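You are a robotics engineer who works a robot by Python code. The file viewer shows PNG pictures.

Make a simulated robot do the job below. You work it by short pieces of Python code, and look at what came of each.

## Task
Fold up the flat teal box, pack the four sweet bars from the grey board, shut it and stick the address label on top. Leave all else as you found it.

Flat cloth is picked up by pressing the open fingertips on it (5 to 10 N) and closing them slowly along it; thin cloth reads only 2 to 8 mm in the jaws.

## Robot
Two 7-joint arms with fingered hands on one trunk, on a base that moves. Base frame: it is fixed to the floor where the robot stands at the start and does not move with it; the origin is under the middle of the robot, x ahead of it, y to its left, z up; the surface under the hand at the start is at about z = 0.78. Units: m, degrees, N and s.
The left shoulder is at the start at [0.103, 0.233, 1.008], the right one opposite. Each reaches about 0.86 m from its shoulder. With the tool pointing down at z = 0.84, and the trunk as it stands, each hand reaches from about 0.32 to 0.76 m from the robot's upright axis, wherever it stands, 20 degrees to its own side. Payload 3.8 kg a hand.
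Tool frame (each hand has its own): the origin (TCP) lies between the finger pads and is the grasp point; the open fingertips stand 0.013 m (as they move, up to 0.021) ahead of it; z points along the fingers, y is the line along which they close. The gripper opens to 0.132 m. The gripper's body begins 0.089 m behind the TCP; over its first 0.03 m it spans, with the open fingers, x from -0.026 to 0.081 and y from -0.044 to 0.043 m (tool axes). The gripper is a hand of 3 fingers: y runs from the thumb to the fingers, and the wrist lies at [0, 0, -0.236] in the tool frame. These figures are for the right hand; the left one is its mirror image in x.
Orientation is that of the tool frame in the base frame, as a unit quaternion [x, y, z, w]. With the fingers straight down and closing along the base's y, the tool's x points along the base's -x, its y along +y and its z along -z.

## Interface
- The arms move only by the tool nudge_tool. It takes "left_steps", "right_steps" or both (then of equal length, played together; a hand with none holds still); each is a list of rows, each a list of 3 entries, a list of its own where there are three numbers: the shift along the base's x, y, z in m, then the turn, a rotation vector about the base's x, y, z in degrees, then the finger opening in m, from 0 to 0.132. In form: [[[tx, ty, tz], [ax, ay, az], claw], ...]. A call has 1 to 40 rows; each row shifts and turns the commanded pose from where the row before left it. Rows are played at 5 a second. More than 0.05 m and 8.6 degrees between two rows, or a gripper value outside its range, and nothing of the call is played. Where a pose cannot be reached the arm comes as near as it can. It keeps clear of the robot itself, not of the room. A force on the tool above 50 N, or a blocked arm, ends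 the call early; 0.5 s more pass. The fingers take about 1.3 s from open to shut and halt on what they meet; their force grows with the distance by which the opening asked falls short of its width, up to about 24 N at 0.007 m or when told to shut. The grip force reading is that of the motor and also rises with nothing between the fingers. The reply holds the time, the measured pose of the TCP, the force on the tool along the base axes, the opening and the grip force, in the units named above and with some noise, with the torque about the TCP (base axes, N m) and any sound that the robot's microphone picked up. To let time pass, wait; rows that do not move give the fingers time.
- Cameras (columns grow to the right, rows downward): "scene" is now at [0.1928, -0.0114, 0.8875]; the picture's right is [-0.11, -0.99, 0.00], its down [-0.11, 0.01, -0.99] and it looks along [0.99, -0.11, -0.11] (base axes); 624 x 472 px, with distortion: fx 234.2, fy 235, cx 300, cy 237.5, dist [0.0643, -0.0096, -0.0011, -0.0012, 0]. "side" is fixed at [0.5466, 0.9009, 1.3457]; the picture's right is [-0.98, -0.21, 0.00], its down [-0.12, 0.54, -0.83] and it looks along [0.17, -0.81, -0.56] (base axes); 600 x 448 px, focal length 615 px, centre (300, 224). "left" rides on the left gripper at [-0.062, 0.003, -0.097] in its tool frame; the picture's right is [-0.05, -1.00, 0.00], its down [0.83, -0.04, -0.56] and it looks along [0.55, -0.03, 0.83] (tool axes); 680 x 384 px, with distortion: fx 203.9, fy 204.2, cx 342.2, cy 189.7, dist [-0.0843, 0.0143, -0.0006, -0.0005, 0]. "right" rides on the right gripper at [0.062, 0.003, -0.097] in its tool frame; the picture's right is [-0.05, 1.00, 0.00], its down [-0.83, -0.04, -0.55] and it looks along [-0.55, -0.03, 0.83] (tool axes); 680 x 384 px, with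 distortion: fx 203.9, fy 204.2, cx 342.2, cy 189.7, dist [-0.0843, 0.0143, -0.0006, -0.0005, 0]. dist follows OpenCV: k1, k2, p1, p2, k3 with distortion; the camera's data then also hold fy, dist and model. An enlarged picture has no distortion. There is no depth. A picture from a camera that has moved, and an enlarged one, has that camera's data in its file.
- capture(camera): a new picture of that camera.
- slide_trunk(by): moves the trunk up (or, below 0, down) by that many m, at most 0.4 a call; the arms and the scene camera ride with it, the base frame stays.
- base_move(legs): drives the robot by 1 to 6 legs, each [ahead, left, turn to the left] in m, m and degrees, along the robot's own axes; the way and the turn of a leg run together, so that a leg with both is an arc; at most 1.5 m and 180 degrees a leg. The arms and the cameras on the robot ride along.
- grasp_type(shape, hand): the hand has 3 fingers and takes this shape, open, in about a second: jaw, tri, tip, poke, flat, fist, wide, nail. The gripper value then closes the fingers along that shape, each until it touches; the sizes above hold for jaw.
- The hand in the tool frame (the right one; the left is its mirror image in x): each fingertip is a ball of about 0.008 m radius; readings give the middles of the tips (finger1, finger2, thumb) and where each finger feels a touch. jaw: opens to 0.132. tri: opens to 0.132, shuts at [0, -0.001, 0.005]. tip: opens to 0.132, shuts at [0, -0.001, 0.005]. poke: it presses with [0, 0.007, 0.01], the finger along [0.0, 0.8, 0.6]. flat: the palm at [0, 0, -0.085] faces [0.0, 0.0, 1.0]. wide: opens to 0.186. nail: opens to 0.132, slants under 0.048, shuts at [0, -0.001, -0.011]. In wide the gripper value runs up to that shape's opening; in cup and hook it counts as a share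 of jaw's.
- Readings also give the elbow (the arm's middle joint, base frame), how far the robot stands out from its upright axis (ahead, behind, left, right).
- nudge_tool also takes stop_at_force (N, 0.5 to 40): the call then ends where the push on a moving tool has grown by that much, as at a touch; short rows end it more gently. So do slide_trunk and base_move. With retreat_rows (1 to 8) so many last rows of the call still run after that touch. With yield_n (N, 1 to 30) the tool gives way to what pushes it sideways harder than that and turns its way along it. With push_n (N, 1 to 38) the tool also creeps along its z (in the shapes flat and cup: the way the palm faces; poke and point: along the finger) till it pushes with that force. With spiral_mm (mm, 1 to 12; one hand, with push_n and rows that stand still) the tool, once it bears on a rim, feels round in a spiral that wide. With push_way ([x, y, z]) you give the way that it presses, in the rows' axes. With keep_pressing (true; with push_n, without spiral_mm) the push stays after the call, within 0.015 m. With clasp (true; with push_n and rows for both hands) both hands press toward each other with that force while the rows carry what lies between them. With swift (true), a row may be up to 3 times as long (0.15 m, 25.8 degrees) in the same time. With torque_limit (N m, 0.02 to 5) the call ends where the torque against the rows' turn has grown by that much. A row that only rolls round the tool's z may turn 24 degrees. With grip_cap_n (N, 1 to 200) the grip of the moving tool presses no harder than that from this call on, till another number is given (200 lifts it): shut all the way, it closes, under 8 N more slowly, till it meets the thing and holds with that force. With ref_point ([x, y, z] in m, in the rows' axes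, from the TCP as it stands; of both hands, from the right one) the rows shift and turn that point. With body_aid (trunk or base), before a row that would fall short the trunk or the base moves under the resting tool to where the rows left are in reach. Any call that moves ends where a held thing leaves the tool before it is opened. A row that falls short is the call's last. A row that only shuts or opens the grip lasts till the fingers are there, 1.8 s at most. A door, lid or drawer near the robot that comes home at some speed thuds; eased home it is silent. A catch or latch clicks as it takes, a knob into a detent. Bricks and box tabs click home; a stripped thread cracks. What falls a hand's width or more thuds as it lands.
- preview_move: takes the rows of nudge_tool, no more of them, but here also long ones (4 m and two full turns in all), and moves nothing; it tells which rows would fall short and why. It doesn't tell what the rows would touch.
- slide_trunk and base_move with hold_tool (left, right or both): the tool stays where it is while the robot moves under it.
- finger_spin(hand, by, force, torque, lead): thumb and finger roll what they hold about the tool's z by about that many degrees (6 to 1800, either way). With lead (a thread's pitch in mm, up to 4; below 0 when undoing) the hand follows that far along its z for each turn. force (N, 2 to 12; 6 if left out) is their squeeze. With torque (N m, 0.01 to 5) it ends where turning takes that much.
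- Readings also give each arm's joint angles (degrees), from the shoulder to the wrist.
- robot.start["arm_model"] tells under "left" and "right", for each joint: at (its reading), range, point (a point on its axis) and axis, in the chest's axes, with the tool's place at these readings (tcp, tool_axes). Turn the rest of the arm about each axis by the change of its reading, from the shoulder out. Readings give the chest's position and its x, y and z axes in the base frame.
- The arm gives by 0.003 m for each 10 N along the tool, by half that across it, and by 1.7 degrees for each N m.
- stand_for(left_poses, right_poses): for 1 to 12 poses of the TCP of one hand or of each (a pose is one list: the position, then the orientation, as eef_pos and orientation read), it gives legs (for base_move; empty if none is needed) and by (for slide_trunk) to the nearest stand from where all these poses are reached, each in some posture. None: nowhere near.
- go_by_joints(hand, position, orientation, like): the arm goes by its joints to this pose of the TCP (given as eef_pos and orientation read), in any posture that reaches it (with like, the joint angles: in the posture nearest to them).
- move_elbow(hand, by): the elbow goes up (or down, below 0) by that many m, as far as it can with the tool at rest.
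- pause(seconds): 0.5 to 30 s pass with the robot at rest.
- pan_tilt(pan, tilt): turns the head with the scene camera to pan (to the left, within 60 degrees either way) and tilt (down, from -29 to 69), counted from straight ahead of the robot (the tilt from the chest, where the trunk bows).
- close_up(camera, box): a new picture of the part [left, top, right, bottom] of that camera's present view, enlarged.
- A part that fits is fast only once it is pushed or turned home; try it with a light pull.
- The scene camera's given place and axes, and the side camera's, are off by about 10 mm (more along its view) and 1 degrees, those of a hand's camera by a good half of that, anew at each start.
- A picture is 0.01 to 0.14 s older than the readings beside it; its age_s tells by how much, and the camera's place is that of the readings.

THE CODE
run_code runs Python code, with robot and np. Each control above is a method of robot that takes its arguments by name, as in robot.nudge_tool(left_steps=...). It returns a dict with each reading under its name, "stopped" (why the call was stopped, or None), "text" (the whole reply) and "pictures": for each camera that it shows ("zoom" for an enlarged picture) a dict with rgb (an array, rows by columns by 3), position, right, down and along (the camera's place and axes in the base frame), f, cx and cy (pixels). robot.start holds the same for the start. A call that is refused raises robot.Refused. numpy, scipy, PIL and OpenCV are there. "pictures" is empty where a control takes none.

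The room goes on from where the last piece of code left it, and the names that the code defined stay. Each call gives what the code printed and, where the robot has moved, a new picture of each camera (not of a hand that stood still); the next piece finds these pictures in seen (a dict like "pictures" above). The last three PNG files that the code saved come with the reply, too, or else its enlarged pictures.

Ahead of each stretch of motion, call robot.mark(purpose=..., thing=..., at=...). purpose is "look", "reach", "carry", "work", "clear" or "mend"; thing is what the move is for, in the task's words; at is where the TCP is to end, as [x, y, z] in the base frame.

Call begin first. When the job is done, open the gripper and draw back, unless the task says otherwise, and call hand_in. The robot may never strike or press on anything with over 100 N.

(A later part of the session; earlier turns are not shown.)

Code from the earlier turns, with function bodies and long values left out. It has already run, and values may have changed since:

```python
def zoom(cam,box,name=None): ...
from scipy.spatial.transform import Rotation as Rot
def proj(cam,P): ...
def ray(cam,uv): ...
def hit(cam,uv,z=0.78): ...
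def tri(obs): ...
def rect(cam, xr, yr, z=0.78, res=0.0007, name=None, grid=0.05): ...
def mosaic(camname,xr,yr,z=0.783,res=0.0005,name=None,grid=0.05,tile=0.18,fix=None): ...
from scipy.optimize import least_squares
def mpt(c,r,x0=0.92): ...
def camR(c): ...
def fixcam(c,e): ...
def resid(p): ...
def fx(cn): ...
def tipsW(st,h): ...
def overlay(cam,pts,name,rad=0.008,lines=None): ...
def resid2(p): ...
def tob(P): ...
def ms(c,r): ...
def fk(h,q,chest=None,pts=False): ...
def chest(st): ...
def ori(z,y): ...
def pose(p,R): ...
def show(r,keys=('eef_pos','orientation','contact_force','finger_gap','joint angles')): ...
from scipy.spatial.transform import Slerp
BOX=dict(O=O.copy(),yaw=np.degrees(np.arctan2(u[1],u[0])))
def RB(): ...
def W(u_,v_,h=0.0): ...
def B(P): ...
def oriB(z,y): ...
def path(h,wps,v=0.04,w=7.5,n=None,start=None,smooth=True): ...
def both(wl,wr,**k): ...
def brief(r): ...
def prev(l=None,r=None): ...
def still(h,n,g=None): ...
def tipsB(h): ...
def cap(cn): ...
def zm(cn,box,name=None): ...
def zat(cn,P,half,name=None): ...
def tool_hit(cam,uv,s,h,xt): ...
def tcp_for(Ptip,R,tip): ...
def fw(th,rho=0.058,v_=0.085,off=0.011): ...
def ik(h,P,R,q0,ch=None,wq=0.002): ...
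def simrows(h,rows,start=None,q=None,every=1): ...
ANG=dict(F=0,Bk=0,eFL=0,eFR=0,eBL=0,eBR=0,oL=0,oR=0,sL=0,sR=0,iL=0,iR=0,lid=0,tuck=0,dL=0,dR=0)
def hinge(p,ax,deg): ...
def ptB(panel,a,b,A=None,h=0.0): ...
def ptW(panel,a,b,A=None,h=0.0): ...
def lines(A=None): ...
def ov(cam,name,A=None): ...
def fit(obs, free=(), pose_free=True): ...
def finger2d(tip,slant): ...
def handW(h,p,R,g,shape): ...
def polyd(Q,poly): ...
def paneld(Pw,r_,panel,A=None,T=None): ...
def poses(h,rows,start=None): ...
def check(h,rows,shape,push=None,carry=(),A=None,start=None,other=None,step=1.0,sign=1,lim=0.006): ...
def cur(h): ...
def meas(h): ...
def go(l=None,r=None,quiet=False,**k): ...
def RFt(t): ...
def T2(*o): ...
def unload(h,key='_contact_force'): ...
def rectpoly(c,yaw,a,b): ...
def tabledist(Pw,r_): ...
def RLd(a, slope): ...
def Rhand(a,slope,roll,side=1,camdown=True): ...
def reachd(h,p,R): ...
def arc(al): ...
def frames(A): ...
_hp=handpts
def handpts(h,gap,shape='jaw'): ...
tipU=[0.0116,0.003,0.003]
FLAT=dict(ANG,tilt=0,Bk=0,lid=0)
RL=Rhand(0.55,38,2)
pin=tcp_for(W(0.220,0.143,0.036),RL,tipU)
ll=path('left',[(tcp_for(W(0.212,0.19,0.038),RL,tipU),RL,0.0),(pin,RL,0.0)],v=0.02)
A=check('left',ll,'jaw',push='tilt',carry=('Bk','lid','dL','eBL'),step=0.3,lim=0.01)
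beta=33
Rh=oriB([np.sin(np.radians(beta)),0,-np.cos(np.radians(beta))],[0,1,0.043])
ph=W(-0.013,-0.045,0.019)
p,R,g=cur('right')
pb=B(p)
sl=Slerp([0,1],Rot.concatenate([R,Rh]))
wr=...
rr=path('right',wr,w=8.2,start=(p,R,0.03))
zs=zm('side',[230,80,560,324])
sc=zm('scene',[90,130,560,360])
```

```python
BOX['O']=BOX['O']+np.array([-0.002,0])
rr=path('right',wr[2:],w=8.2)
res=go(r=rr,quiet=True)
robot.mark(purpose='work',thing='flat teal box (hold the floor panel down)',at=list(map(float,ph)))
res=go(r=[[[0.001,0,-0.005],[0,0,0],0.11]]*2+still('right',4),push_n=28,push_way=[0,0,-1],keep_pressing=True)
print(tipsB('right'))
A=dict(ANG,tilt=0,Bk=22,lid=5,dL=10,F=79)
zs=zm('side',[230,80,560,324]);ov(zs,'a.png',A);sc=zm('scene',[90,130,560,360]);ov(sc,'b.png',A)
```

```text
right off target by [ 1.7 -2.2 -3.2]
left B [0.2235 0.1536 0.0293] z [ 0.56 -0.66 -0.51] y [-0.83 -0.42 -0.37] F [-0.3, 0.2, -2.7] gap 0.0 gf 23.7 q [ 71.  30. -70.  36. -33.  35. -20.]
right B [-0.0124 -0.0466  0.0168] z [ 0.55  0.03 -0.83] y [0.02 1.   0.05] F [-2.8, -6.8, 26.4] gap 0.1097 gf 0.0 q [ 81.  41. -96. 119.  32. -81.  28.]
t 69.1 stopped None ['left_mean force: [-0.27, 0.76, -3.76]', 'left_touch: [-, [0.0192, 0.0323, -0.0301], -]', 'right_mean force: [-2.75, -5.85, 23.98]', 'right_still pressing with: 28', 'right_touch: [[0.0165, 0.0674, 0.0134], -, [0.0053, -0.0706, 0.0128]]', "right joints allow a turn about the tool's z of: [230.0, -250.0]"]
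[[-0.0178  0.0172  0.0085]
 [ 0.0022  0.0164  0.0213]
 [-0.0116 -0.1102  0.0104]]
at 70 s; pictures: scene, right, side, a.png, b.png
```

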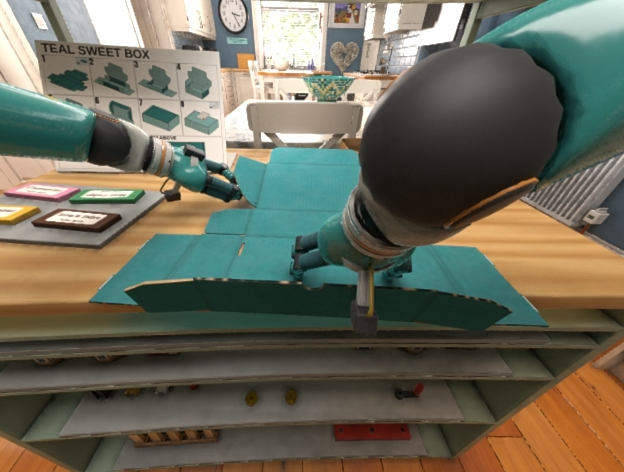

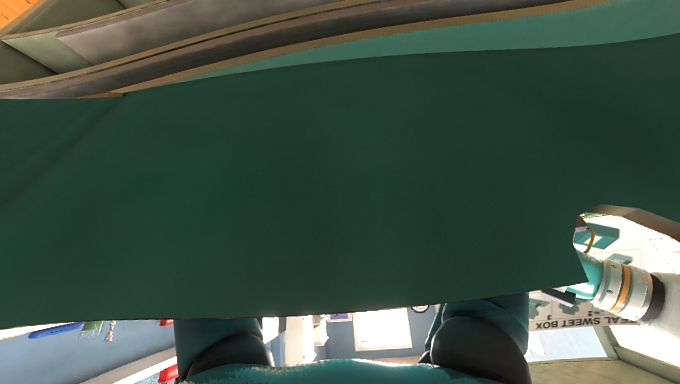

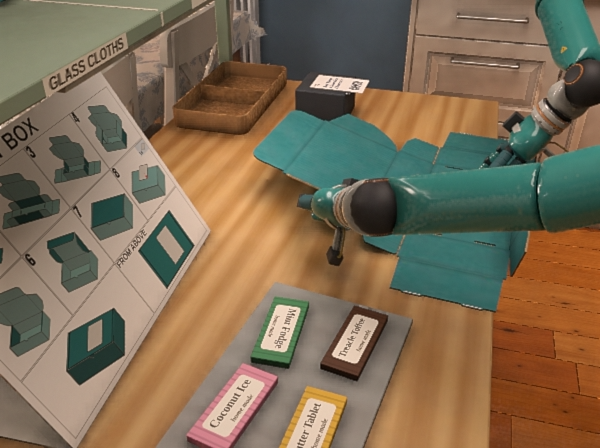

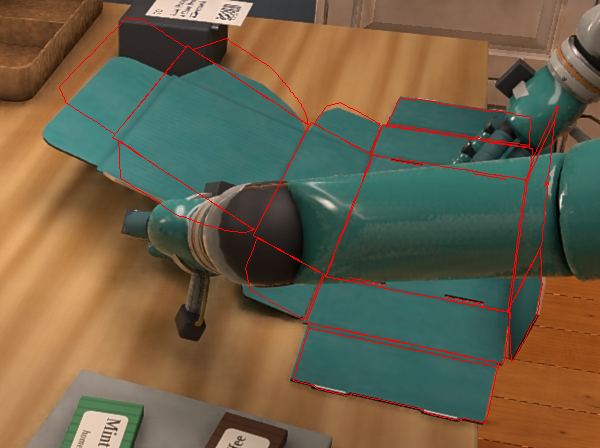

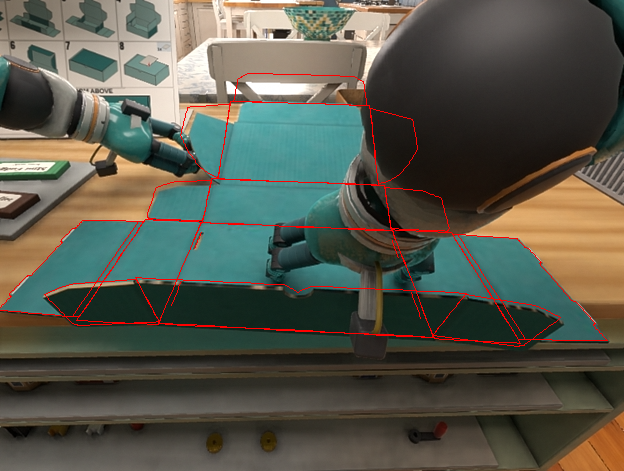

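```python
ANG.update(tilt=0,Bk=17,lid=0,dL=30,F=79)
z4=zm('scene',[170,130,310,236],'c.png')
fit([(zs,(291,380),'iL',.073,.2737),(zs,(486,422),'iL',-.073,.2737),(zs,(402,97),'iR',.073,-.2737),(zs,(221,64),'dR',.278,-.176),(zs,(97,166),'lid',.3066,.112),(sc,(79,221),'iL',.073,.2737),(sc,(608,341),'iR',-.073,-.2737),(sc,(198,241),'base',.042,.1167),(sc,(135,279),'F',-.151,.1205),(sc,(197,112),'dL',.278,.176),(sc,(156,187),'eBL',.134,.1945),(sc,(233,124),'lid',.3066,.112),(sc,(45,295),'eFL',-.134,.1945)],free=['F','Bk','lid','dL','eFL'])
ov(zs,'a.png');ov(z4,'b.png')
P=meas('left')[0]+meas('left')[1].apply([0.0192,0.0323,-0.0301]);Tm=frames(ANG)['dL'];print((B(P)-Tm[:3,3])@Tm[:3,:3],B(P))
```

```text
O [ 0.4523 -0.0458] yaw -8.26 {'F': 78.8, 'Bk': 22.2, 'lid': -10.7, 'dL': 30.9, 'eFL': -5.7} res mm [1.9 1.1 0.9 3.6 6.  4.5 2.  0.7 0.8 2.1 0.3 4.1 1.5]
[ 0.1894  0.1508 -0.0083] [0.1803 0.1488 0.0476]
at 72 s; pictures: c.png, a.png, b.png
```

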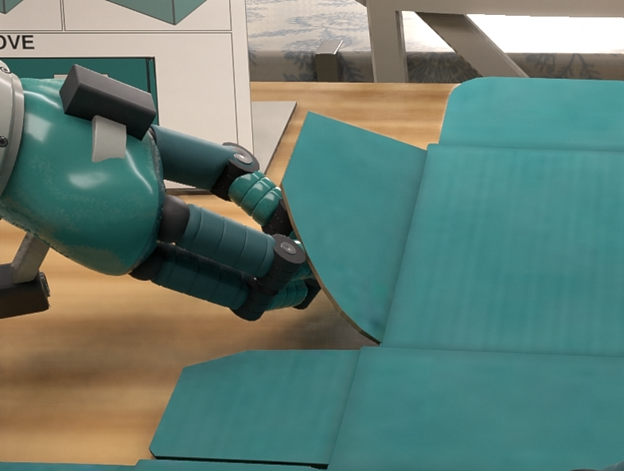

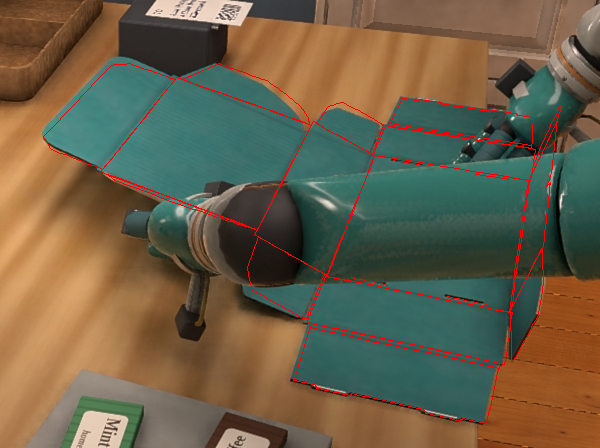

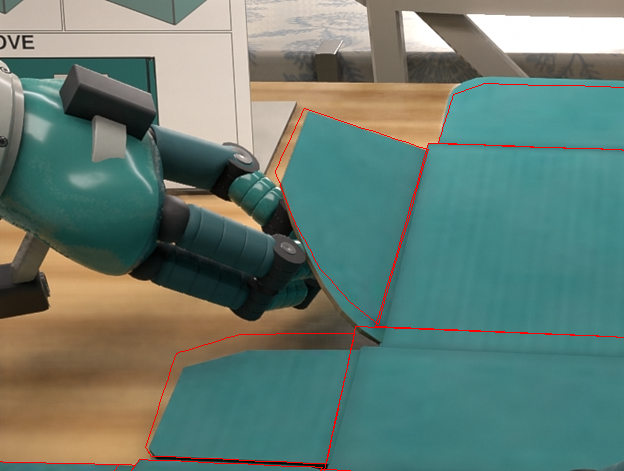

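```python
fit([(zs,(291,380),'iL',.073,.2737),(zs,(486,422),'iL',-.073,.2737),(zs,(402,97),'iR',.073,-.2737),(zs,(221,64),'dR',.278,-.176),(zs,(97,166),'lid',.3066,.112),(sc,(79,221),'iL',.073,.2737),(sc,(608,341),'iR',-.073,-.2737),(sc,(135,279),'F',-.151,.1205),(z4,(309,112),'dL',.278,.176),(z4,(184,367),'eBL',.134,.1945),(z4,(246,350),'eBL',.146,.170),(z4,(429,144),'lid',.3066,.112),(z4,(362,346),'Bk',.153,.1205),(sc,(45,295),'eFL',-.134,.1945)],free=['F','Bk','lid','dL','eFL'])
Tm=frames(ANG)['dL'];print((B(P)-Tm[:3,3])@Tm[:3,:3],B(P))
X,r_,n=handW('left',*meas('left'),'jaw');overlay(z4,X[::2],'b.png',rad=0.01,lines=lines())
```

```text
O [ 0.4523 -0.0461] yaw -8.34 {'F': 78.6, 'Bk': 12.6, 'lid': 4.0, 'dL': 32.5, 'eFL': -5.8} res mm [1.6 1.  0.9 4.  4.4 5.  2.3 0.7 1.7 0.2 0.6 2.4 0.4 1.4]
[ 0.1901  0.1559 -0.0019] [0.1801 0.1493 0.0476]
at 72 s; pictures: b.png
```

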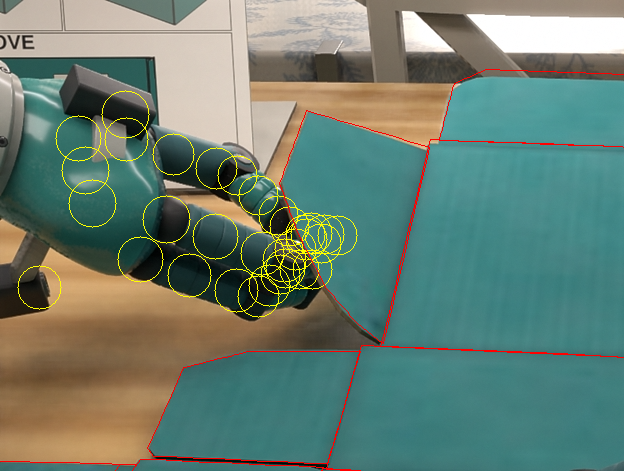

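```python
X0,r0,n0=handpts('left',0.0,'jaw')
istip=np.array([k=='f+d' for k in n0])
def plan_lift(th,prevp,phi=30):
    A=dict(ANG,Bk=th,lid=5,dL=phi);T=frames(A);tp=ptW('dL',0.221,0.138,A,h=-0.012)
    def f(x):
        R=Rhand(*x);p=tcp_for(tp,R,tipU);Pw=p+R.apply(X0)
        pen=np.minimum(0,np.min([paneld(Pw,r0,pn,T=T) for pn in('dL','eBL')],0)-0.002*(~istip))
        return np.r_[pen*300,max(0,reachd('left',p,R)-0.606)*1500,min(0,tabledist(Pw,r0).min()-0.007)*1000,(np.array(x)-prevp)*[4,0.05,0.03],(np.array(x)-[0.1,40,min(80,th)])*[1,0.02,0.015]]
    s=least_squares(f,prevp,x_scale=[0.05,3,5],diff_step=1e-2);R=Rhand(*s.x);p=tcp_for(tp,R,tipU);Pw=p+R.apply(X0);d=paneld(Pw,r0,'dL',T=T)
    print(th,s.x.round(2),'reach',round(reachd('left',p,R),3),'flap',n0[d.argmin()],round(d.min()*1000,1),'ear',round(paneld(Pw,r0,'eBL',T=T).min()*1000,1),'tab',round(tabledist(Pw,r0).min()*1000,1),B(tp).round(3))
    return s.x,p,R
x=np.array([0.55,38,2.]);LP=[]
for th in (17,25,35,47,60,74,88,100,110):
    x,p,R=plan_lift(th,x);LP.append((th,p,R))
```

```text
17 [ 0.56 30.09 29.4 ] reach 0.606 flap f+m -3.6 ear 21.6 tab 21.0 [0.211 0.14  0.049]
25 [ 0.53 24.43 39.89] reach 0.606 flap f+m -2.6 ear 23.9 tab 34.9 [0.203 0.14  0.067]
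35 [ 0.47 21.13 47.62] reach 0.606 flap f+m -1.9 ear 29.0 tab 53.8 [0.189 0.14  0.088]
47 [ 0.4  14.27 60.94] reach 0.606 flap f+d -0.7 ear 31.4 tab 70.9 [0.168 0.14  0.109]
60 [ 0.31 15.03 66.87] reach 0.595 flap f+d -0.8 ear 38.6 tab 90.1 [0.141 0.14  0.126]
74 [ 0.26 17.8  70.64] reach 0.567 flap f+d -0.8 ear 44.3 tab 104.7 [0.109 0.14  0.137]
88 [ 0.25 20.77 72.18] reach 0.532 flap f+d -0.7 ear 46.9 tab 110.8 [0.074 0.14  0.14 ]
100 [ 0.25 23.21 72.75] reach 0.504 flap f+d -0.7 ear 49.6 tab 109.1 [0.045 0.14  0.136]
110 [ 0.25 25.16 73.16] reach 0.482 flap f+d -0.8 ear 52.1 tab 103.0 [0.021 0.14  0.128]
at 72 s; pictures: none, as the robot has not moved
```

```python
PAR={17:(0.55,33,15),25:(0.53,26,32),35:(0.47,21,46),47:(0.40,18,58),60:(0.31,19,66),74:(0.22,24,72),88:(0.14,31,78),100:(0.08,37,82)}
def liftwp(th,par=None,uu=0.221,vv=0.138,phi=30,lid=5):
    R=Rhand(*(par or PAR[th]));return (tcp_for(ptW('dL',uu,vv,dict(ANG,Bk=th,lid=lid,dL=phi),h=-0.012),R,tipU),R,0.0)
wps=[liftwp(t) for t in (17,25,35,47)]
ll=path('left',wps,v=0.012,w=7)
check('left',ll,'jaw',push='Bk',carry=('Bk','lid','dL','eBL'),A=dict(ANG,dL=33,lid=5),step=0.5);simrows('left',ll,every=3);prev(ll)
robot.mark(purpose='work',thing='flat teal box (back wall)',at=list(map(float,wps[-1][0])))
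res=go(l=ll+still('left',2))
A=dict(ANG,Bk=47,lid=5,dL=30)
z4=zm('scene',[130,60,380,250]);ov(z4,'a.png',A);zs=zm('side',[230,20,560,300]);ov(zs,'b.png',A)
```

```text
1 [0.218 0.152 0.037] Bk=20 f+p@dL(0.180,0.159) 
2 [0.214 0.15  0.046] Bk=22 f+m@dL(0.190,0.156) 
3 [0.211 0.15  0.054] Bk=24 f+m@dL(0.191,0.159) 
4 [0.209 0.15  0.063] Bk=26 f+m@dL(0.198,0.158) 
5 [0.204 0.149 0.072] Bk=30 f+m@dL(0.211,0.154) 
6 [0.199 0.149 0.082] Bk=34 f+m@dL(0.212,0.155) 
7 [0.192 0.149 0.091] Bk=38 f+m@dL(0.213,0.156) 
8 [0.185 0.148 0.1  ] Bk=43 f+d@dL(0.222,0.136) 
9 [0.178 0.148 0.107] Bk=47 f+d@dL(0.222,0.136) 
1 [ 70.  32. -69.  39. -31.  36. -28.] 0.0 0.0 [0.32 0.32 1.05] [0.58 0.25 0.93]
4 [ 69.  33. -67.  39. -22.  42. -54.] 0.0 0.0 [0.31 0.33 1.05] [0.58 0.27 0.93]
7 [ 69.  35. -66.  39. -19.  50. -70.] 0.0 0.0 [0.31 0.34 1.05] [0.59 0.28 0.95]
9 [ 69.  37. -66.  42. -19.  53. -77.] 0.0 0.0 [0.31 0.35 1.06] [0.59 0.29 0.96]
9 every row is in reach
left fingertips at the last pose, as now bent (base frame): [[0.659, 0.075, 0.882], [0.639, 0.067, 0.891], [0.65, 0.073, 0.89]]
left off target by [-2.2 -2.7  0.3]
left B [0.1754 0.1452 0.1077] z [ 0.4  -0.87 -0.28] y [-0.48  0.06 -0.87] F [3.3, 1.9, -1.6] gap 0.0 gf 24.1 q [ 65.  35. -52.  43. -34.  55. -71.]
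right B [-0.0105 -0.0458  0.017 ] z [ 0.55  0.03 -0.83] y [0.02 1.   0.05] F [-4.2, -8.2, 26.6] gap 0.1105 gf 0.0 q [ 81.  41. -96. 119.  32. -82.  28.]
t 77.1 stopped None ['left_mean force: [2.18, 1.96, -1.26]', 'right_mean force: [-3.4, -7.71, 27.78]', 'right_still pressing with: 28', 'right_touch: [[0.0165, 0.0676, 0.0131], -, [0.0049, -0.0707, 0.0134]]', "left joints allow a turn about the tool's z of: [110.0, -270.0]"]
at 78 s; pictures: scene, left, side, a.png, b.png
```

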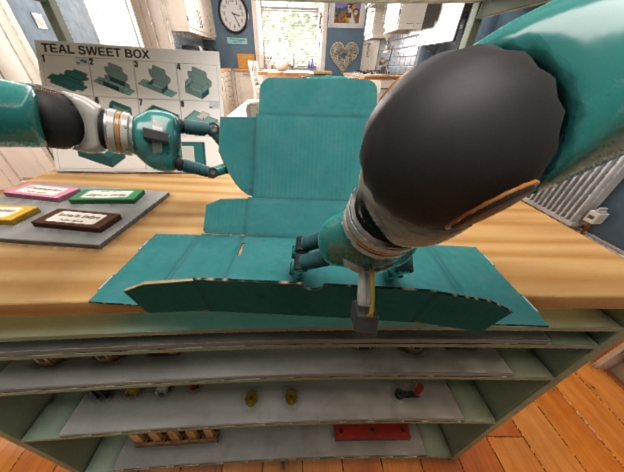

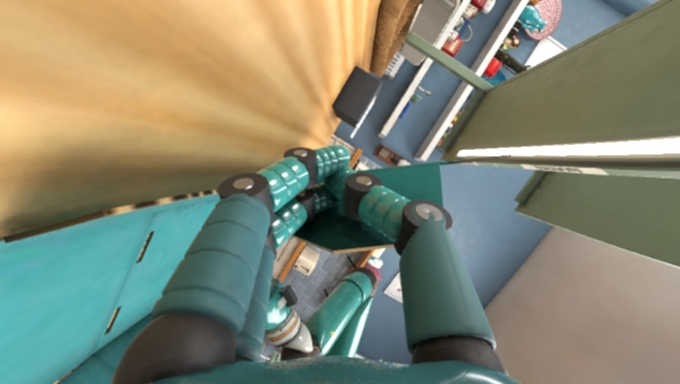

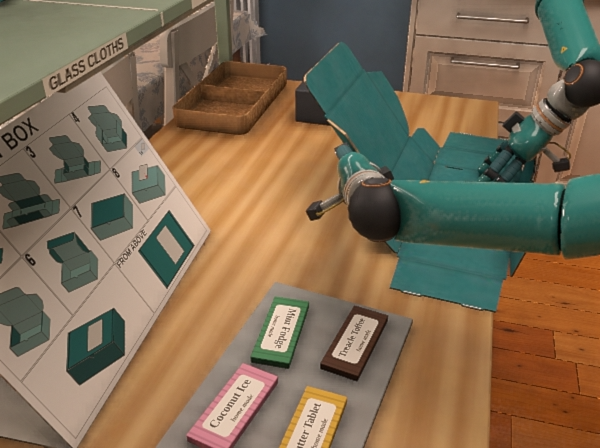

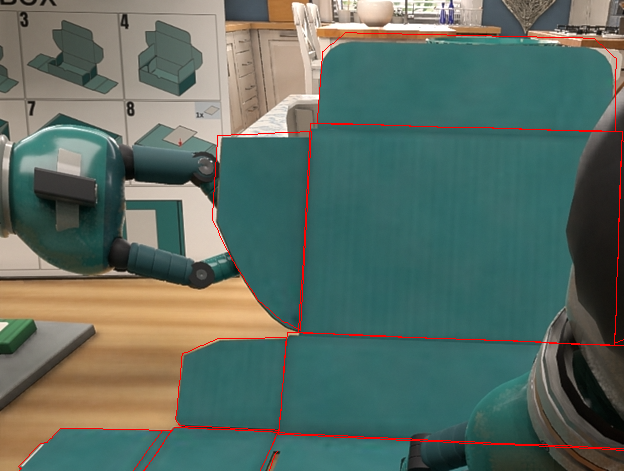

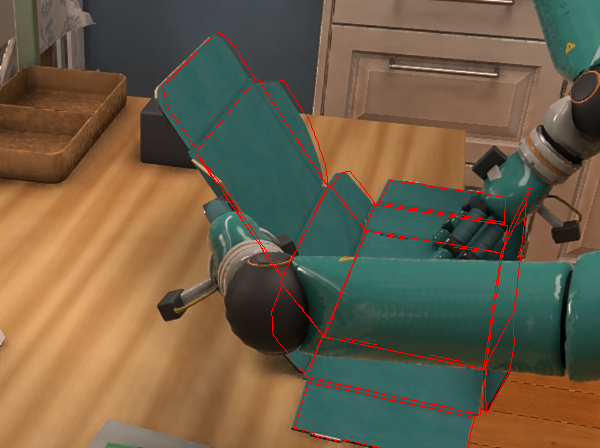

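```python
ANG.update(Bk=47,lid=3,dL=32)
def wallwp(th,uu,vv,par,pn='Bk',lid=2):
    R=Rhand(*par);return (tcp_for(ptW(pn,uu,vv,dict(ANG,Bk=th,lid=lid,dL=20),h=-0.012),R,tipU),R,0.0)
wps=[liftwp(t,lid=3) for t in (60,74,88)]+[liftwp(100,(0.03,38,82),0.215,0.132,26,3),wallwp(108,0.19,0.103,(-0.12,42,85),'lid'),wallwp(112,0.16,0.093,(-0.18,46,88),'lid'),wallwp(116,0.142,0.088,(-0.2,50,88)),wallwp(125,0.141,0.088,(-0.14,56,88)),wallwp(133,0.141,0.088,(-0.06,60,88))]
ll=path('left',wps,v=0.016,w=7)
oth=handW('right',*meas('right'),'jaw')
check('left',ll,'jaw',push='Bk',carry=('Bk','lid','dL','eBL','tuck'),A=dict(ANG,dL=24,lid=2),step=0.5,other=oth);simrows('left',ll,every=4);prev(ll)
for t in (120,125,130,135):
    print(t,[(pn,oth[2][paneld(*oth[:2],pn,dict(ANG,Bk=t,lid=0)).argmin()],round(paneld(*oth[:2],pn,dict(ANG,Bk=t,lid=0)).min(),3)) for pn in('Bk','lid','tuck')])
```

```text
1 [0.166 0.147 0.118] Bk=57 f+m@dL(0.216,0.156) 
2 [0.153 0.147 0.126] Bk=63 f+m@dL(0.218,0.157) 
3 [0.139 0.146 0.133] Bk=69 f+m@dL(0.220,0.157) 
4 [0.124 0.145 0.138] Bk=76 f+d@dL(0.221,0.135) 
5 [0.109 0.145 0.141] Bk=82 f+d@dL(0.221,0.136) 
6 [0.094 0.144 0.143] Bk=88 f+d@dL(0.221,0.136) 
7 [0.077 0.141 0.142] Bk=95 f+d@dL(0.219,0.134) 
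8 [0.065 0.137 0.135] Bk=102 f+d@dL(0.215,0.130) 
9 [0.064 0.127 0.128] Bk=104 f+d@dL(0.208,0.120) 
10 [0.064 0.112 0.118] Bk=108 f+d@lid(0.198,0.109) 
11 [0.066 0.101 0.107] Bk=109 f+d@lid(0.187,0.099) 
12 [0.068 0.096 0.093] Bk=111 f+d@lid(0.172,0.094) 
13 [0.071 0.091 0.077] Bk=114 f+d@lid(0.157,0.090) 
14 [0.073 0.086 0.062] Bk=117 f+d@Bk(0.142,0.086) 
15 [0.065 0.087 0.058] Bk=126 f+d@Bk(0.140,0.086) 
16 [0.056 0.087 0.054] Bk=134 f+d@Bk(0.140,0.086) 
1 [ 65.  37. -51.  45. -36.  57. -73.] 0.0 0.0 [0.3  0.35 1.04] [0.59 0.3  0.97]
5 [ 64.  45. -50.  63. -49.  61. -71.] 0.0 0.0 [0.29 0.4  1.06] [0.57 0.29 1.03]
9 [ 68.  44. -51.  68. -62.  72. -68.] 0.0 0.0 [0.3  0.39 1.08] [0.57 0.25 1.06]
13 [ 74.  30. -54.  48. -69.  82. -77.] 0.0 0.0 [0.33 0.3  1.07] [0.6  0.19 1.03]
16 [ 70.  34. -55.  69. -87.  75. -58.] 0.0 0.0 [0.32 0.33 1.06] [0.55 0.15 1.04]
16 every row is in reach
left fingertips at the last pose, as now bent (base frame): [[0.532, 0.029, 0.832], [0.508, 0.034, 0.834], [0.52, 0.03, 0.835]]
120 [('Bk', 'f-d', np.float64(0.043)), ('lid', 'box', np.float64(0.026)), ('tuck', 'wrist', np.float64(0.039))]
125 [('Bk', 'f-m', np.float64(0.037)), ('lid', 'box', np.float64(0.01)), ('tuck', 'wrist', np.float64(0.014))]
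130 [('Bk', 'f-m', np.float64(0.031)), ('lid', 'box', np.float64(-0.005)), ('tuck', 'wrist', np.float64(-0.011))]
135 [('Bk', 'f-d', np.float64(0.024)), ('lid', 'box', np.float64(-0.014)), ('tuck', 'wrist', np.float64(-0.03))]
at 80 s; pictures: scene, side
```

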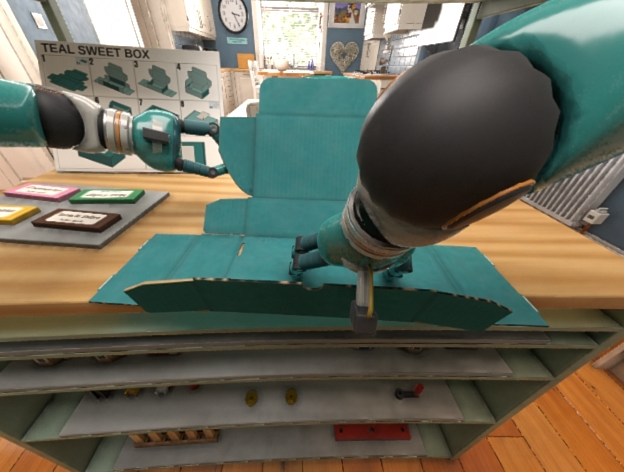

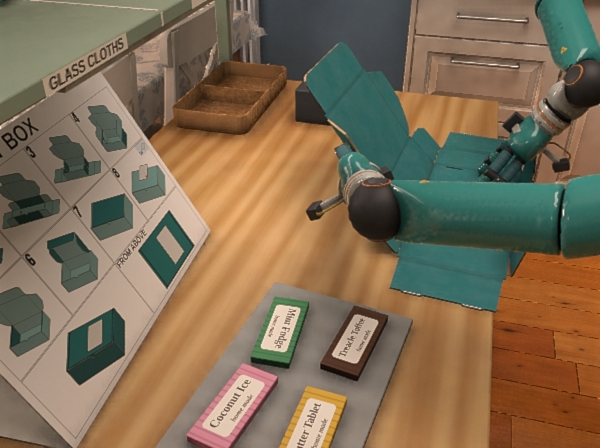

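```python
robot.mark(purpose='work',thing='flat teal box (back wall)',at=list(map(float,poses('left',ll)[14][0])))
res=go(l=ll[:15]+still('left',2))
A=dict(ANG,Bk=125,lid=1,dL=14)
zs=zm('side',[330,0,600,300]);ov(zs,'b.png',A);ov(cap('scene'),'a.png',A)
```

```text
left off target by [-0.3 -3.4  2. ]
left B [0.0647 0.0832 0.0602] z [-0.15 -0.56 -0.81] y [-0.04  0.82 -0.57] F [2.0, -1.4, 1.3] gap 0.0 gf 24.3 q [ 80.  34. -73.  56. -62.  71. -70.]
right B [-0.0089 -0.0456  0.0158] z [ 0.55  0.03 -0.83] y [0.02 1.   0.05] F [-3.4, -7.0, 27.7] gap 0.1103 gf 0.0 q [ 81.  41. -96. 119.  32. -82.  28.]
t 84.7 stopped None ['left_mean force: [2.32, -1.13, 1.1]', 'right_mean force: [-2.61, -6.7, 27.43]', 'right_still pressing with: 28', 'right_touch: [[0.0166, 0.0673, 0.0133], -, [0.0041, -0.0715, 0.0114]]', "left joints allow a turn about the tool's z of: [100.0, -280.0]"]
at 86 s; pictures: scene, left, side, b.png, a.png
```

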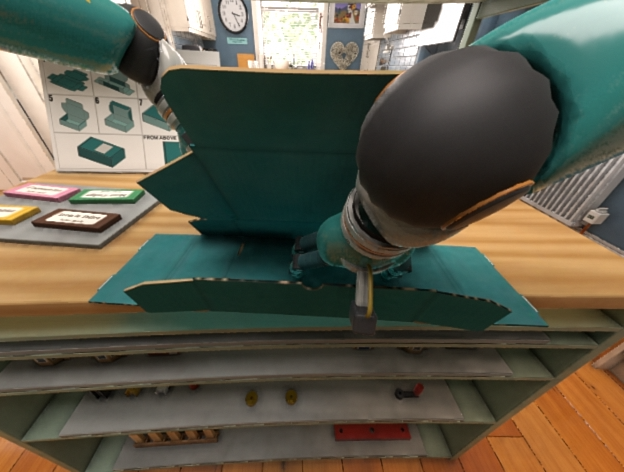

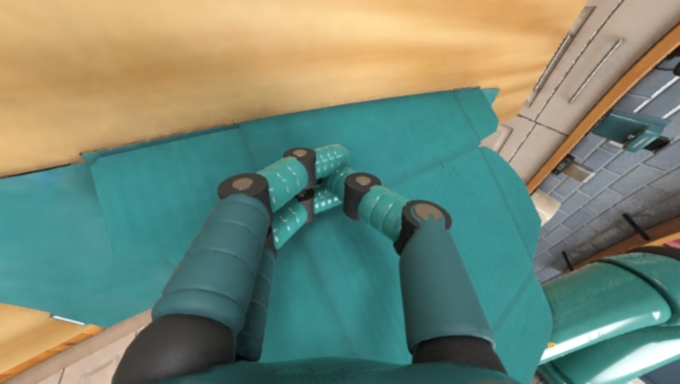

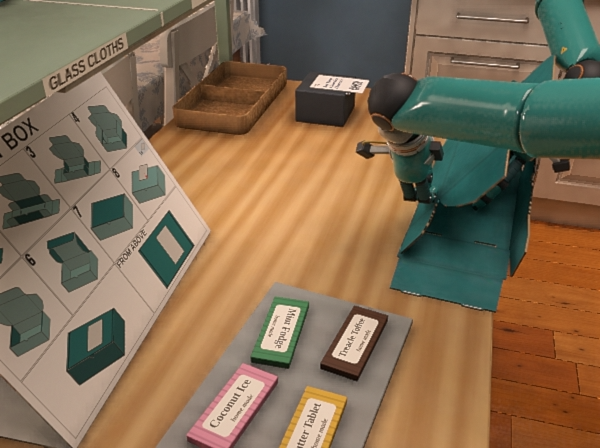

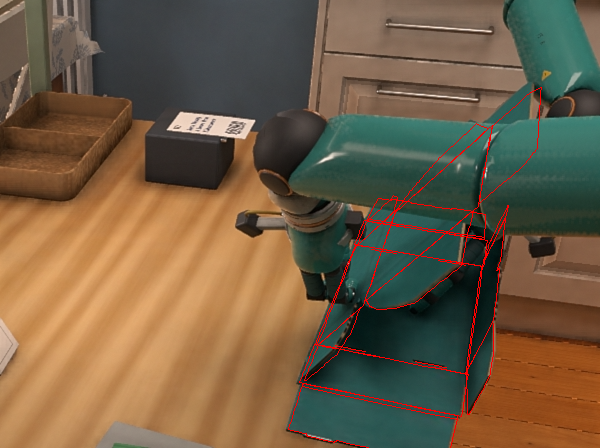

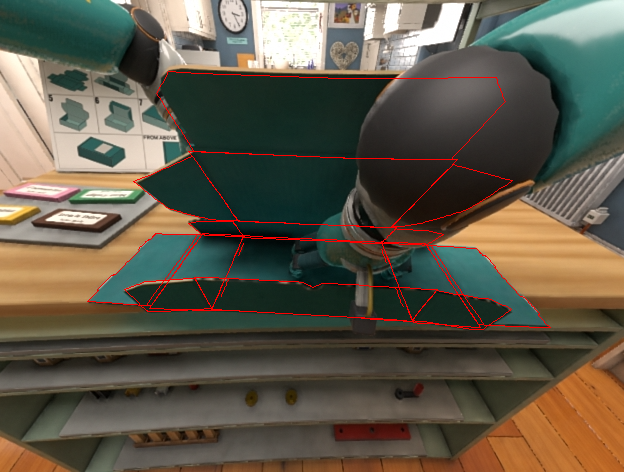

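```python
wps=[wallwp(136,0.141,0.09,(-0.06,60,88))]
ll=path('left',wps,v=0.007,w=7)
robot.mark(purpose='work',thing='flat teal box (over-fold the back wall)',at=list(map(float,wps[-1][0])))
res=go(l=ll+still('left',2))
A=dict(ANG,Bk=134,lid=-4,dL=14)
zs=zm('side',[330,0,600,300]);ov(zs,'b.png',A);ov(cap('scene'),'a.png',A)
```

```text
left off target by [ 1.3 -3.   2.3]
left B [0.0549 0.0859 0.0547] z [-0.06 -0.5  -0.86] y [-0.04  0.86 -0.5 ] F [5.7, -2.5, 2.6] gap 0.0 gf 23.9 q [ 82.  39. -79.  70. -67.  61. -60.]
right B [-0.0092 -0.0455  0.0162] z [ 0.55  0.03 -0.83] y [0.01 1.   0.05] F [-3.3, -7.2, 29.5] gap 0.1115 gf 0.1 q [ 81.  41. -96. 119.  32. -81.  28.]
t 87.5 stopped None ['left_mean force: [6.25, -2.92, 3.34]', 'right_mean force: [-3.25, -6.71, 29.69]', 'right_still pressing with: 28', 'right_touch: [[0.0155, 0.0679, 0.0146], -, [0.0052, -0.0709, 0.0139]]', "left joints allow a turn about the tool's z of: [110.0, -270.0]"]
at 89 s; pictures: scene, left, side, b.png, a.png
```

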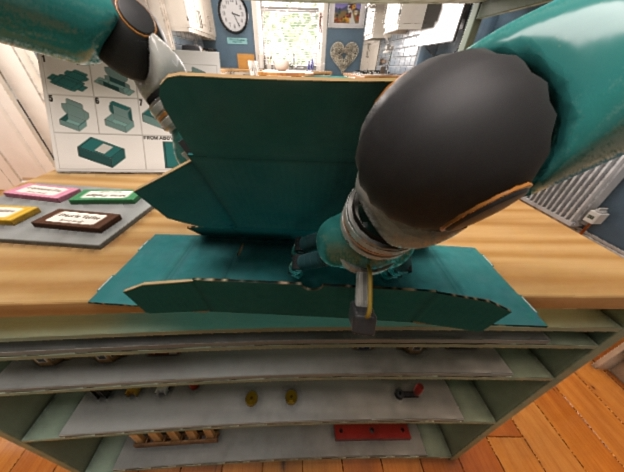

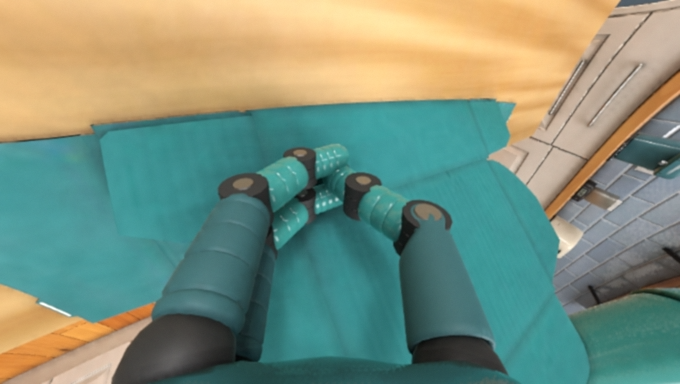

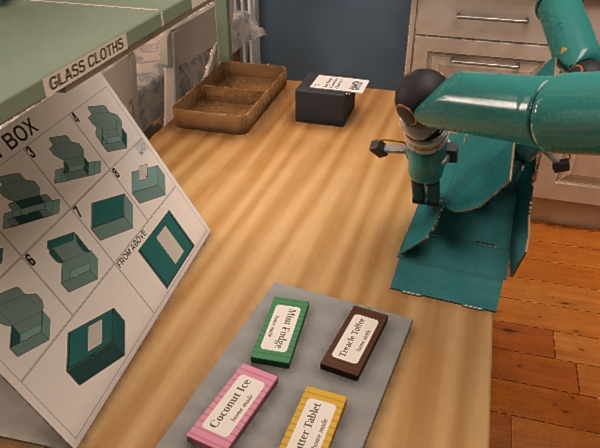

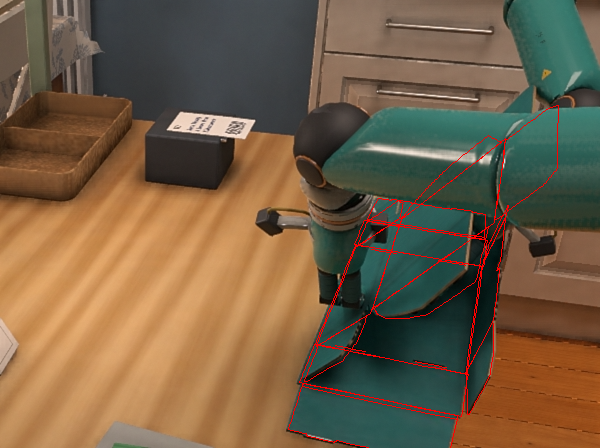

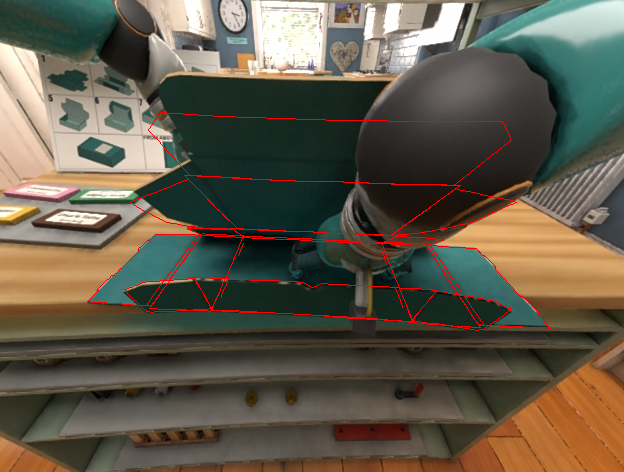

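```python
def pushpose(h,pn,a,b,A,R,g=0.0,shape='jaw',tip=None,gap=0.0,outer=True):
    # TCP so that the hand just touches panel pn from its outer side, the leading tip near (a,b)
    T=frames(A);nrm=RB().apply(T[pn][:3,2])*(1 if outer else -1);X,r_,n=handpts(h,g,shape);XR=R.apply(X)
    tips=XR[[17,35,53]];tp=tips[(tips@nrm).argmax()] if tip is None else tips[tip]
    p=ptW(pn,a,b,A,h=-0.0015)-nrm*0.07-tp
    for k in range(60):
        d=paneld(p+XR,r_,pn,T=T)
        if d.min()<gap+0.0002: break
        p=p+nrm*(d.min()-gap)*0.9
    j=d.argmin();q=(B(p+XR[j])-T[pn][:3,3])@T[pn][:3,:3]
    return p,'%s(%.3f,%.3f)'%(n[j],q[0],q[1])
def Ry(z,yaw): # z in box axes; y as near as can be to the compass direction yaw (0 = +v, 90 = -u)
    t=np.radians(yaw);return oriB(z,[-np.sin(t),np.cos(t),0])
ANG.update(Bk=74,lid=0,dL=13,eBL=-3)
wps=[wallwp(118,0.14,0.092,(-0.2,48,88)),wallwp(98,0.135,0.105,(-0.25,36,88))]
EB=[(-3,(-0.15,-0.86,-0.48),0,0.178,76),(20,(-0.12,-0.82,-0.55),5,0.178,82),(45,(-0.08,-0.74,-0.66),20,0.178,84),(70,(0.0,-0.64,-0.76),40,0.178,82),(95,(0.1,-0.55,-0.82),60,0.178,77),(120,(0.26,-0.45,-0.85),80,0.178,72),(140,(0.38,-0.36,-0.85),92,0.178,68),(152,(0.44,-0.3,-0.84),98,0.178,66)]
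for e,z_,yw,b,bk in EB:
    R=Ry(z_,yw);p,w_=pushpose('left','eBL',0.116,b,dict(ANG,eBL=e,Bk=bk),R);wps.append((p,R,0.0));print(e,B(p).round(3),w_,round(reachd('left',p,R),3))
ll=path('left',wps,v=0.018,w=8)
check('left',ll,'jaw',push='eBL',carry=('eBL',),other=oth);simrows('left',ll,every=4);prev(ll)
```

```text
-3 [0.115 0.181 0.031] f+m(0.121,0.199) 0.678
20 [0.087 0.182 0.037] f+d(0.116,0.178) 0.637
45 [0.061 0.175 0.038] f+d(0.116,0.178) 0.589
70 [0.044 0.159 0.041] f+d(0.116,0.178) 0.538
95 [0.037 0.137 0.047] f+d(0.116,0.178) 0.497
120 [0.041 0.114 0.05 ] f+d(0.116,0.178) 0.459
140 [0.051 0.096 0.05 ] f+d(0.116,0.178) 0.444
152 [0.059 0.088 0.047] f+d(0.116,0.178) 0.442
1 [0.062 0.089 0.058] eBL=-3  dL:palm -1.7 
2 [0.073 0.091 0.059] eBL=197 f-m@eBL(0.143,0.119) Bk:f-m -4.5 lid:f-m 1.7 dL:palm -18.8 
3 [0.088 0.099 0.058] eBL=397 f+m@eBL(0.139,0.143) Bk:f-d -6.5 lid:thm -3.4 dL:palm -20.1 
4 [0.098 0.109 0.056] eBL=597 f-d@eBL(0.137,0.139) Bk:thd -9.0 lid:thd -7.1 dL:thp -12.0 
5 [0.105 0.126 0.05 ] eBL=797 f+d@eBL(0.131,0.123) Bk:f+d -4.7 dL:thp 0.5 
6 [0.11  0.146 0.043] eBL=797  
7 [0.114 0.165 0.036] eBL=797  
8 [0.115 0.178 0.032] eBL=797  
9 [0.108 0.183 0.033] eBL=797  
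10 [0.087 0.182 0.037] eBL=797  
11 [0.074 0.179 0.037] eBL=797  
12 [0.063 0.176 0.038] eBL=797  
13 [0.054 0.171 0.039] eBL=797  
14 [0.047 0.163 0.04 ] eBL=797  
15 [0.042 0.156 0.042] eBL=797  
16 [0.038 0.146 0.045] eBL=806 f+d@eBL(0.111,0.181) 
17 [0.037 0.136 0.047] eBL=816 f+d@eBL(0.113,0.180) 
18 [0.039 0.127 0.049] eBL=826 f+d@eBL(0.116,0.178) 
19 [0.04  0.118 0.05 ] eBL=837 f+d@eBL(0.117,0.177) 
20 [0.043 0.108 0.05 ] eBL=848 f+d@eBL(0.119,0.176) 
21 [0.05  0.097 0.05 ] eBL=862 f+d@eBL(0.120,0.175) 
22 [0.059 0.088 0.047] eBL=878 f+d@eBL(0.121,0.175) 
1 [ 81.  36. -78.  58. -56.  67. -73.] 0.0 0.0 [0.34 0.32 1.11] [0.58 0.17 1.03]
3 [  82.   17.  -79.   11.  -38.   90. -102.] 0.0041 1.4 [0.34 0.22 1.08] [0.63 0.21 0.99]
4 [  81.   19.  -80.   11.  -34.   89. -103.] 0.0118 4.0 [0.34 0.23 1.08] [0.62 0.23 0.98]
5 [  80.   21.  -81.   11.  -31.   89. -103.] 0.0154 5.2 [0.34 0.24 1.08] [0.62 0.25 0.97]
6 [  79.   22.  -83.   11.  -28.   88. -102.] 0.0191 6.4 [0.34 0.25 1.07] [0.62 0.27 0.97]
7 [  77.   24.  -84.   11.  -25.   87. -101.] 0.022 7.5 [0.33 0.26 1.07] [0.61 0.29 0.96]
8 [  76.   25.  -84.   11.  -23.   87. -100.] 0.0234 7.9 [0.33 0.27 1.06] [0.61 0.31 0.95]
9 [ 77.  25. -85.  11. -23.  87. -98.] 0.0181 6.1 [0.33 0.27 1.06] [0.61 0.31 0.95]
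10 [ 77.  26. -86.  11. -24.  89. -96.] 0.0061 2.1 [0.33 0.27 1.07] [0.61 0.31 0.96]
11 [ 78.  21. -87.   2. -26.  94. -90.] 0.003 1.0 [0.33 0.25 1.06] [0.61 0.3  0.96]
12 [ 78.  20. -87.   2. -29.  94. -83.] 0.0117 3.9 [0.33 0.24 1.06] [0.61 0.29 0.96]
13 [ 79.  19. -88.   2. -30.  94. -75.] 0.0211 7.1 [0.33 0.24 1.07] [0.61 0.28 0.97]
14 [ 80.  18. -88.   2. -32.  93. -67.] 0.0302 10.2 [0.34 0.23 1.07] [0.62 0.27 0.97]
15 [ 81.  17. -89.   2. -34.  92. -59.] 0.0383 12.9 [0.34 0.22 1.07] [0.62 0.25 0.98]
16 [ 82.  16. -91.   2. -34.  91. -50.] 0.0464 15.7 [0.34 0.21 1.07] [0.62 0.24 0.99]
17 [ 83.  14. -92.   2. -35.  90. -41.] 0.0529 17.9 [0.34 0.2  1.08] [0.62 0.22 1.  ]
18 [ 84.  13. -95.   2. -34.  88. -33.] 0.0604 20.4 [0.34 0.2  1.08] [0.63 0.2  1.  ]
19 [ 85.  12. -98.   2. -33.  86. -24.] 0.0674 22.8 [0.34 0.19 1.08] [0.63 0.18 1.01]
20 [  87.   10. -103.    2.  -31.   83.  -14.] 0.0742 25.0 [0.34 0.17 1.09] [0.63 0.16 1.02]
21 [  88.    7. -111.    2.  -28.   79.   -3.] 0.0794 26.5 [0.33 0.16 1.09] [0.62 0.13 1.02]
22 [  90.    4. -120.    2.  -25.   75.    9.] 0.0836 27.4 [0.33 0.14 1.09] [0.62 0.09 1.03]
22 left hand would fall short: row 3, 4, 5, 6, 7 (row 3: the arm is stretched; short by 0.005 m and 2.0 degrees; another posture of the arm reaches the last pose; with body_aid the robot looks for a place from which the rows are in reach)
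left fingertips at the last pose, as now bent (base frame): [[0.523, 0.041, 0.821], [0.523, 0.02, 0.833], [0.524, 0.031, 0.828]]
at 91 s; pictures: scene, side
```

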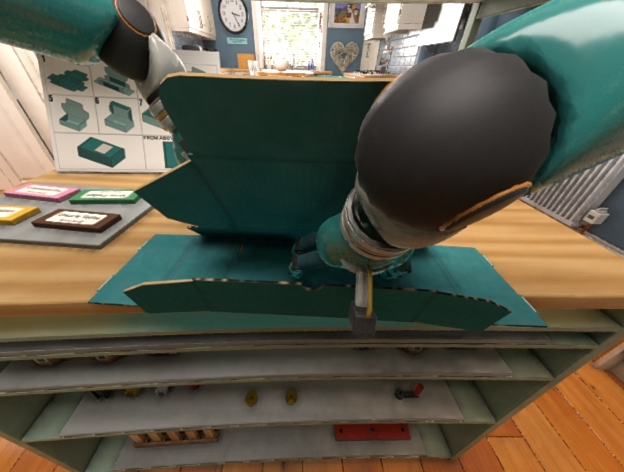

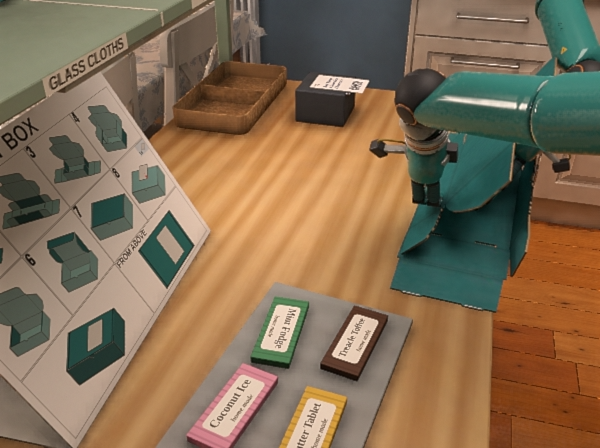

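```python
wps=[wallwp(118,0.14,0.092,(-0.13,52,88)),wallwp(101,0.133,0.11,(-0.04,44,88))]
EB=[(2,(0.03,-0.78,-0.62),0,0.148,92),(12,(0.03,-0.78,-0.62),3,0.174,88),(40,(0.0,-0.74,-0.67),18,0.178,85),(70,(0.02,-0.64,-0.76),40,0.178,82),(95,(0.1,-0.55,-0.82),60,0.178,77),(120,(0.26,-0.45,-0.85),80,0.178,72),(140,(0.38,-0.36,-0.85),92,0.178,68),(150,(0.44,-0.3,-0.84),98,0.178,66)]
for e,z_,yw,b,bk in EB:
    R=Ry(z_,yw);p,w_=pushpose('left','eBL',0.12,b,dict(ANG,eBL=e,Bk=bk),R);wps.append((p,R,0.0))
    Pw,r_,n=handW('left',p,R,0,'jaw');A=dict(ANG,eBL=e,Bk=bk)
    print(e,B(p).round(3),w_,round(reachd('left',p,R),3),{pn:round(paneld(Pw,r_,pn,A).min()*1000) for pn in('Bk','lid','dL','oL','eFL','F')},round((np.linalg.norm(Pw[:,None]-oth[0][None],axis=2)-r_[:,None]-oth[1][None]).min()*1000))
ll=path('left',wps,v=0.018,w=8)
simrows('left',ll,every=4);prev(ll)
```

```text
2 [0.1   0.151 0.045] f+m(0.128,0.169) 0.598 {'Bk': 20, 'lid': 39, 'dL': 19, 'oL': 30, 'eFL': 161, 'F': 164} 139
12 [0.092 0.178 0.044] f+d(0.120,0.174) 0.597 {'Bk': 45, 'lid': 60, 'dL': 25, 'oL': 31, 'eFL': 158, 'F': 162} 158
40 [0.065 0.177 0.043] f+d(0.120,0.178) 0.574 {'Bk': 45, 'lid': 60, 'dL': 21, 'oL': 25, 'eFL': 123, 'F': 137} 146
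70 [0.044 0.159 0.045] f+d(0.120,0.178) 0.533 {'Bk': 40, 'lid': 45, 'dL': 12, 'oL': 26, 'eFL': 93, 'F': 111} 121
95 [0.038 0.137 0.051] f+d(0.120,0.178) 0.497 {'Bk': 33, 'lid': 36, 'dL': 14, 'oL': 31, 'eFL': 81, 'F': 85} 98
120 [0.042 0.114 0.054] f+d(0.120,0.178) 0.459 {'Bk': 33, 'lid': 33, 'dL': 25, 'oL': 35, 'eFL': 77, 'F': 77} 78
140 [0.052 0.096 0.053] f+d(0.120,0.178) 0.444 {'Bk': 30, 'lid': 32, 'dL': 29, 'oL': 38, 'eFL': 79, 'F': 79} 57
150 [0.059 0.089 0.052] f+d(0.120,0.178) 0.44 {'Bk': 24, 'lid': 31, 'dL': 30, 'oL': 39, 'eFL': 80, 'F': 79} 49
1 [ 81.  36. -78.  56. -55.  67. -75.] 0.0 0.0 [0.34 0.32 1.11] [0.58 0.17 1.03]
5 [  75.   38.  -78.   43.  -36.   66. -102.] 0.0 0.0 [0.32 0.34 1.08] [0.59 0.27 0.98]
9 [ 74.  45. -78.  54. -38.  64. -78.] 0.0 0.0 [0.31 0.38 1.09] [0.57 0.3  0.98]
13 [ 75.  52. -80.  75. -54.  53. -29.] 0.0 0.0 [0.3  0.41 1.12] [0.53 0.25 1.01]
17 [ 77.  53. -81.  94. -89.  42.  36.] 0.0 0.0 [0.3  0.41 1.13] [0.47 0.18 1.04]
20 [  77.   47.  -81.  101. -125.   48.   86.] 0.0 0.0 [0.31 0.38 1.12] [0.43 0.12 1.03]
20 every row is in reach
left fingertips at the last pose, as now bent (base frame): [[0.523, 0.042, 0.826], [0.523, 0.021, 0.837], [0.524, 0.032, 0.833]]
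at 93 s; pictures: scene, side
```

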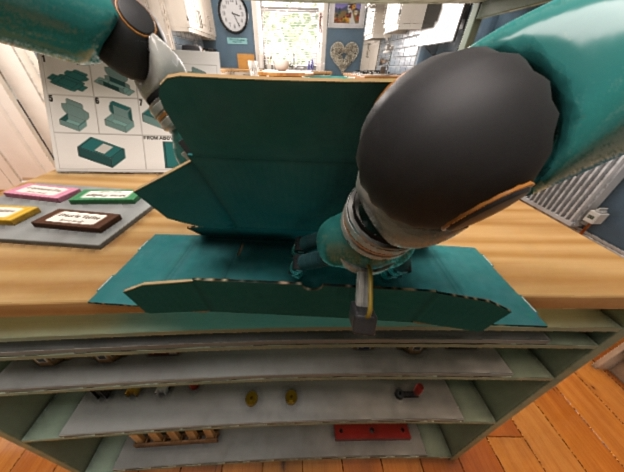

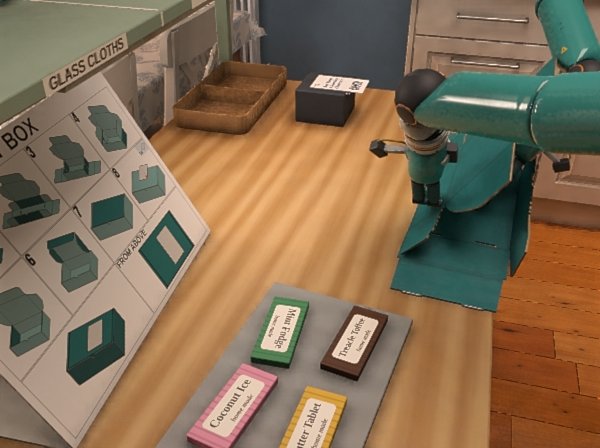

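```python
robot.mark(purpose='work',thing='flat teal box (left back ear)',at=list(map(float,wps[-1][0])))
res=go(l=ll+still('left',2))
A=dict(ANG,Bk=68,eBL=148)
zs=zm('side',[330,100,570,320]);ov(zs,'b.png',A);z4=zm('scene',[140,130,360,296]);ov(z4,'a.png',A);cl=cap('left');ov(cl,'c.png',A)
```

```text
left B [0.0576 0.088  0.0522] z [ 0.45 -0.3  -0.84] y [-0.89 -0.29 -0.36] F [-0.6, 0.3, 1.0] gap 0.0 gf 23.9 q [  94.   46. -103.  101. -124.   35.  101.]
right B [-0.0113 -0.0439  0.017 ] z [ 0.55  0.03 -0.83] y [0.01 1.   0.05] F [-2.1, -3.4, 27.2] gap 0.1102 gf 0.0 q [ 81.  41. -96. 119.  32. -82.  28.]
t 98.8 stopped None ['left_mean force: [-0.21, 0.23, 0.08]', 'right_mean force: [-2.5, -4.6, 27.65]', 'right_still pressing with: 28', 'right_touch: [[0.0152, 0.0681, 0.0134], -, [0.0058, -0.0711, 0.0126]]', "left joints allow a turn about the tool's z of: [340.0, -140.0]"]
at 101 s; pictures: scene, left, side, b.png, a.png, c.png
```

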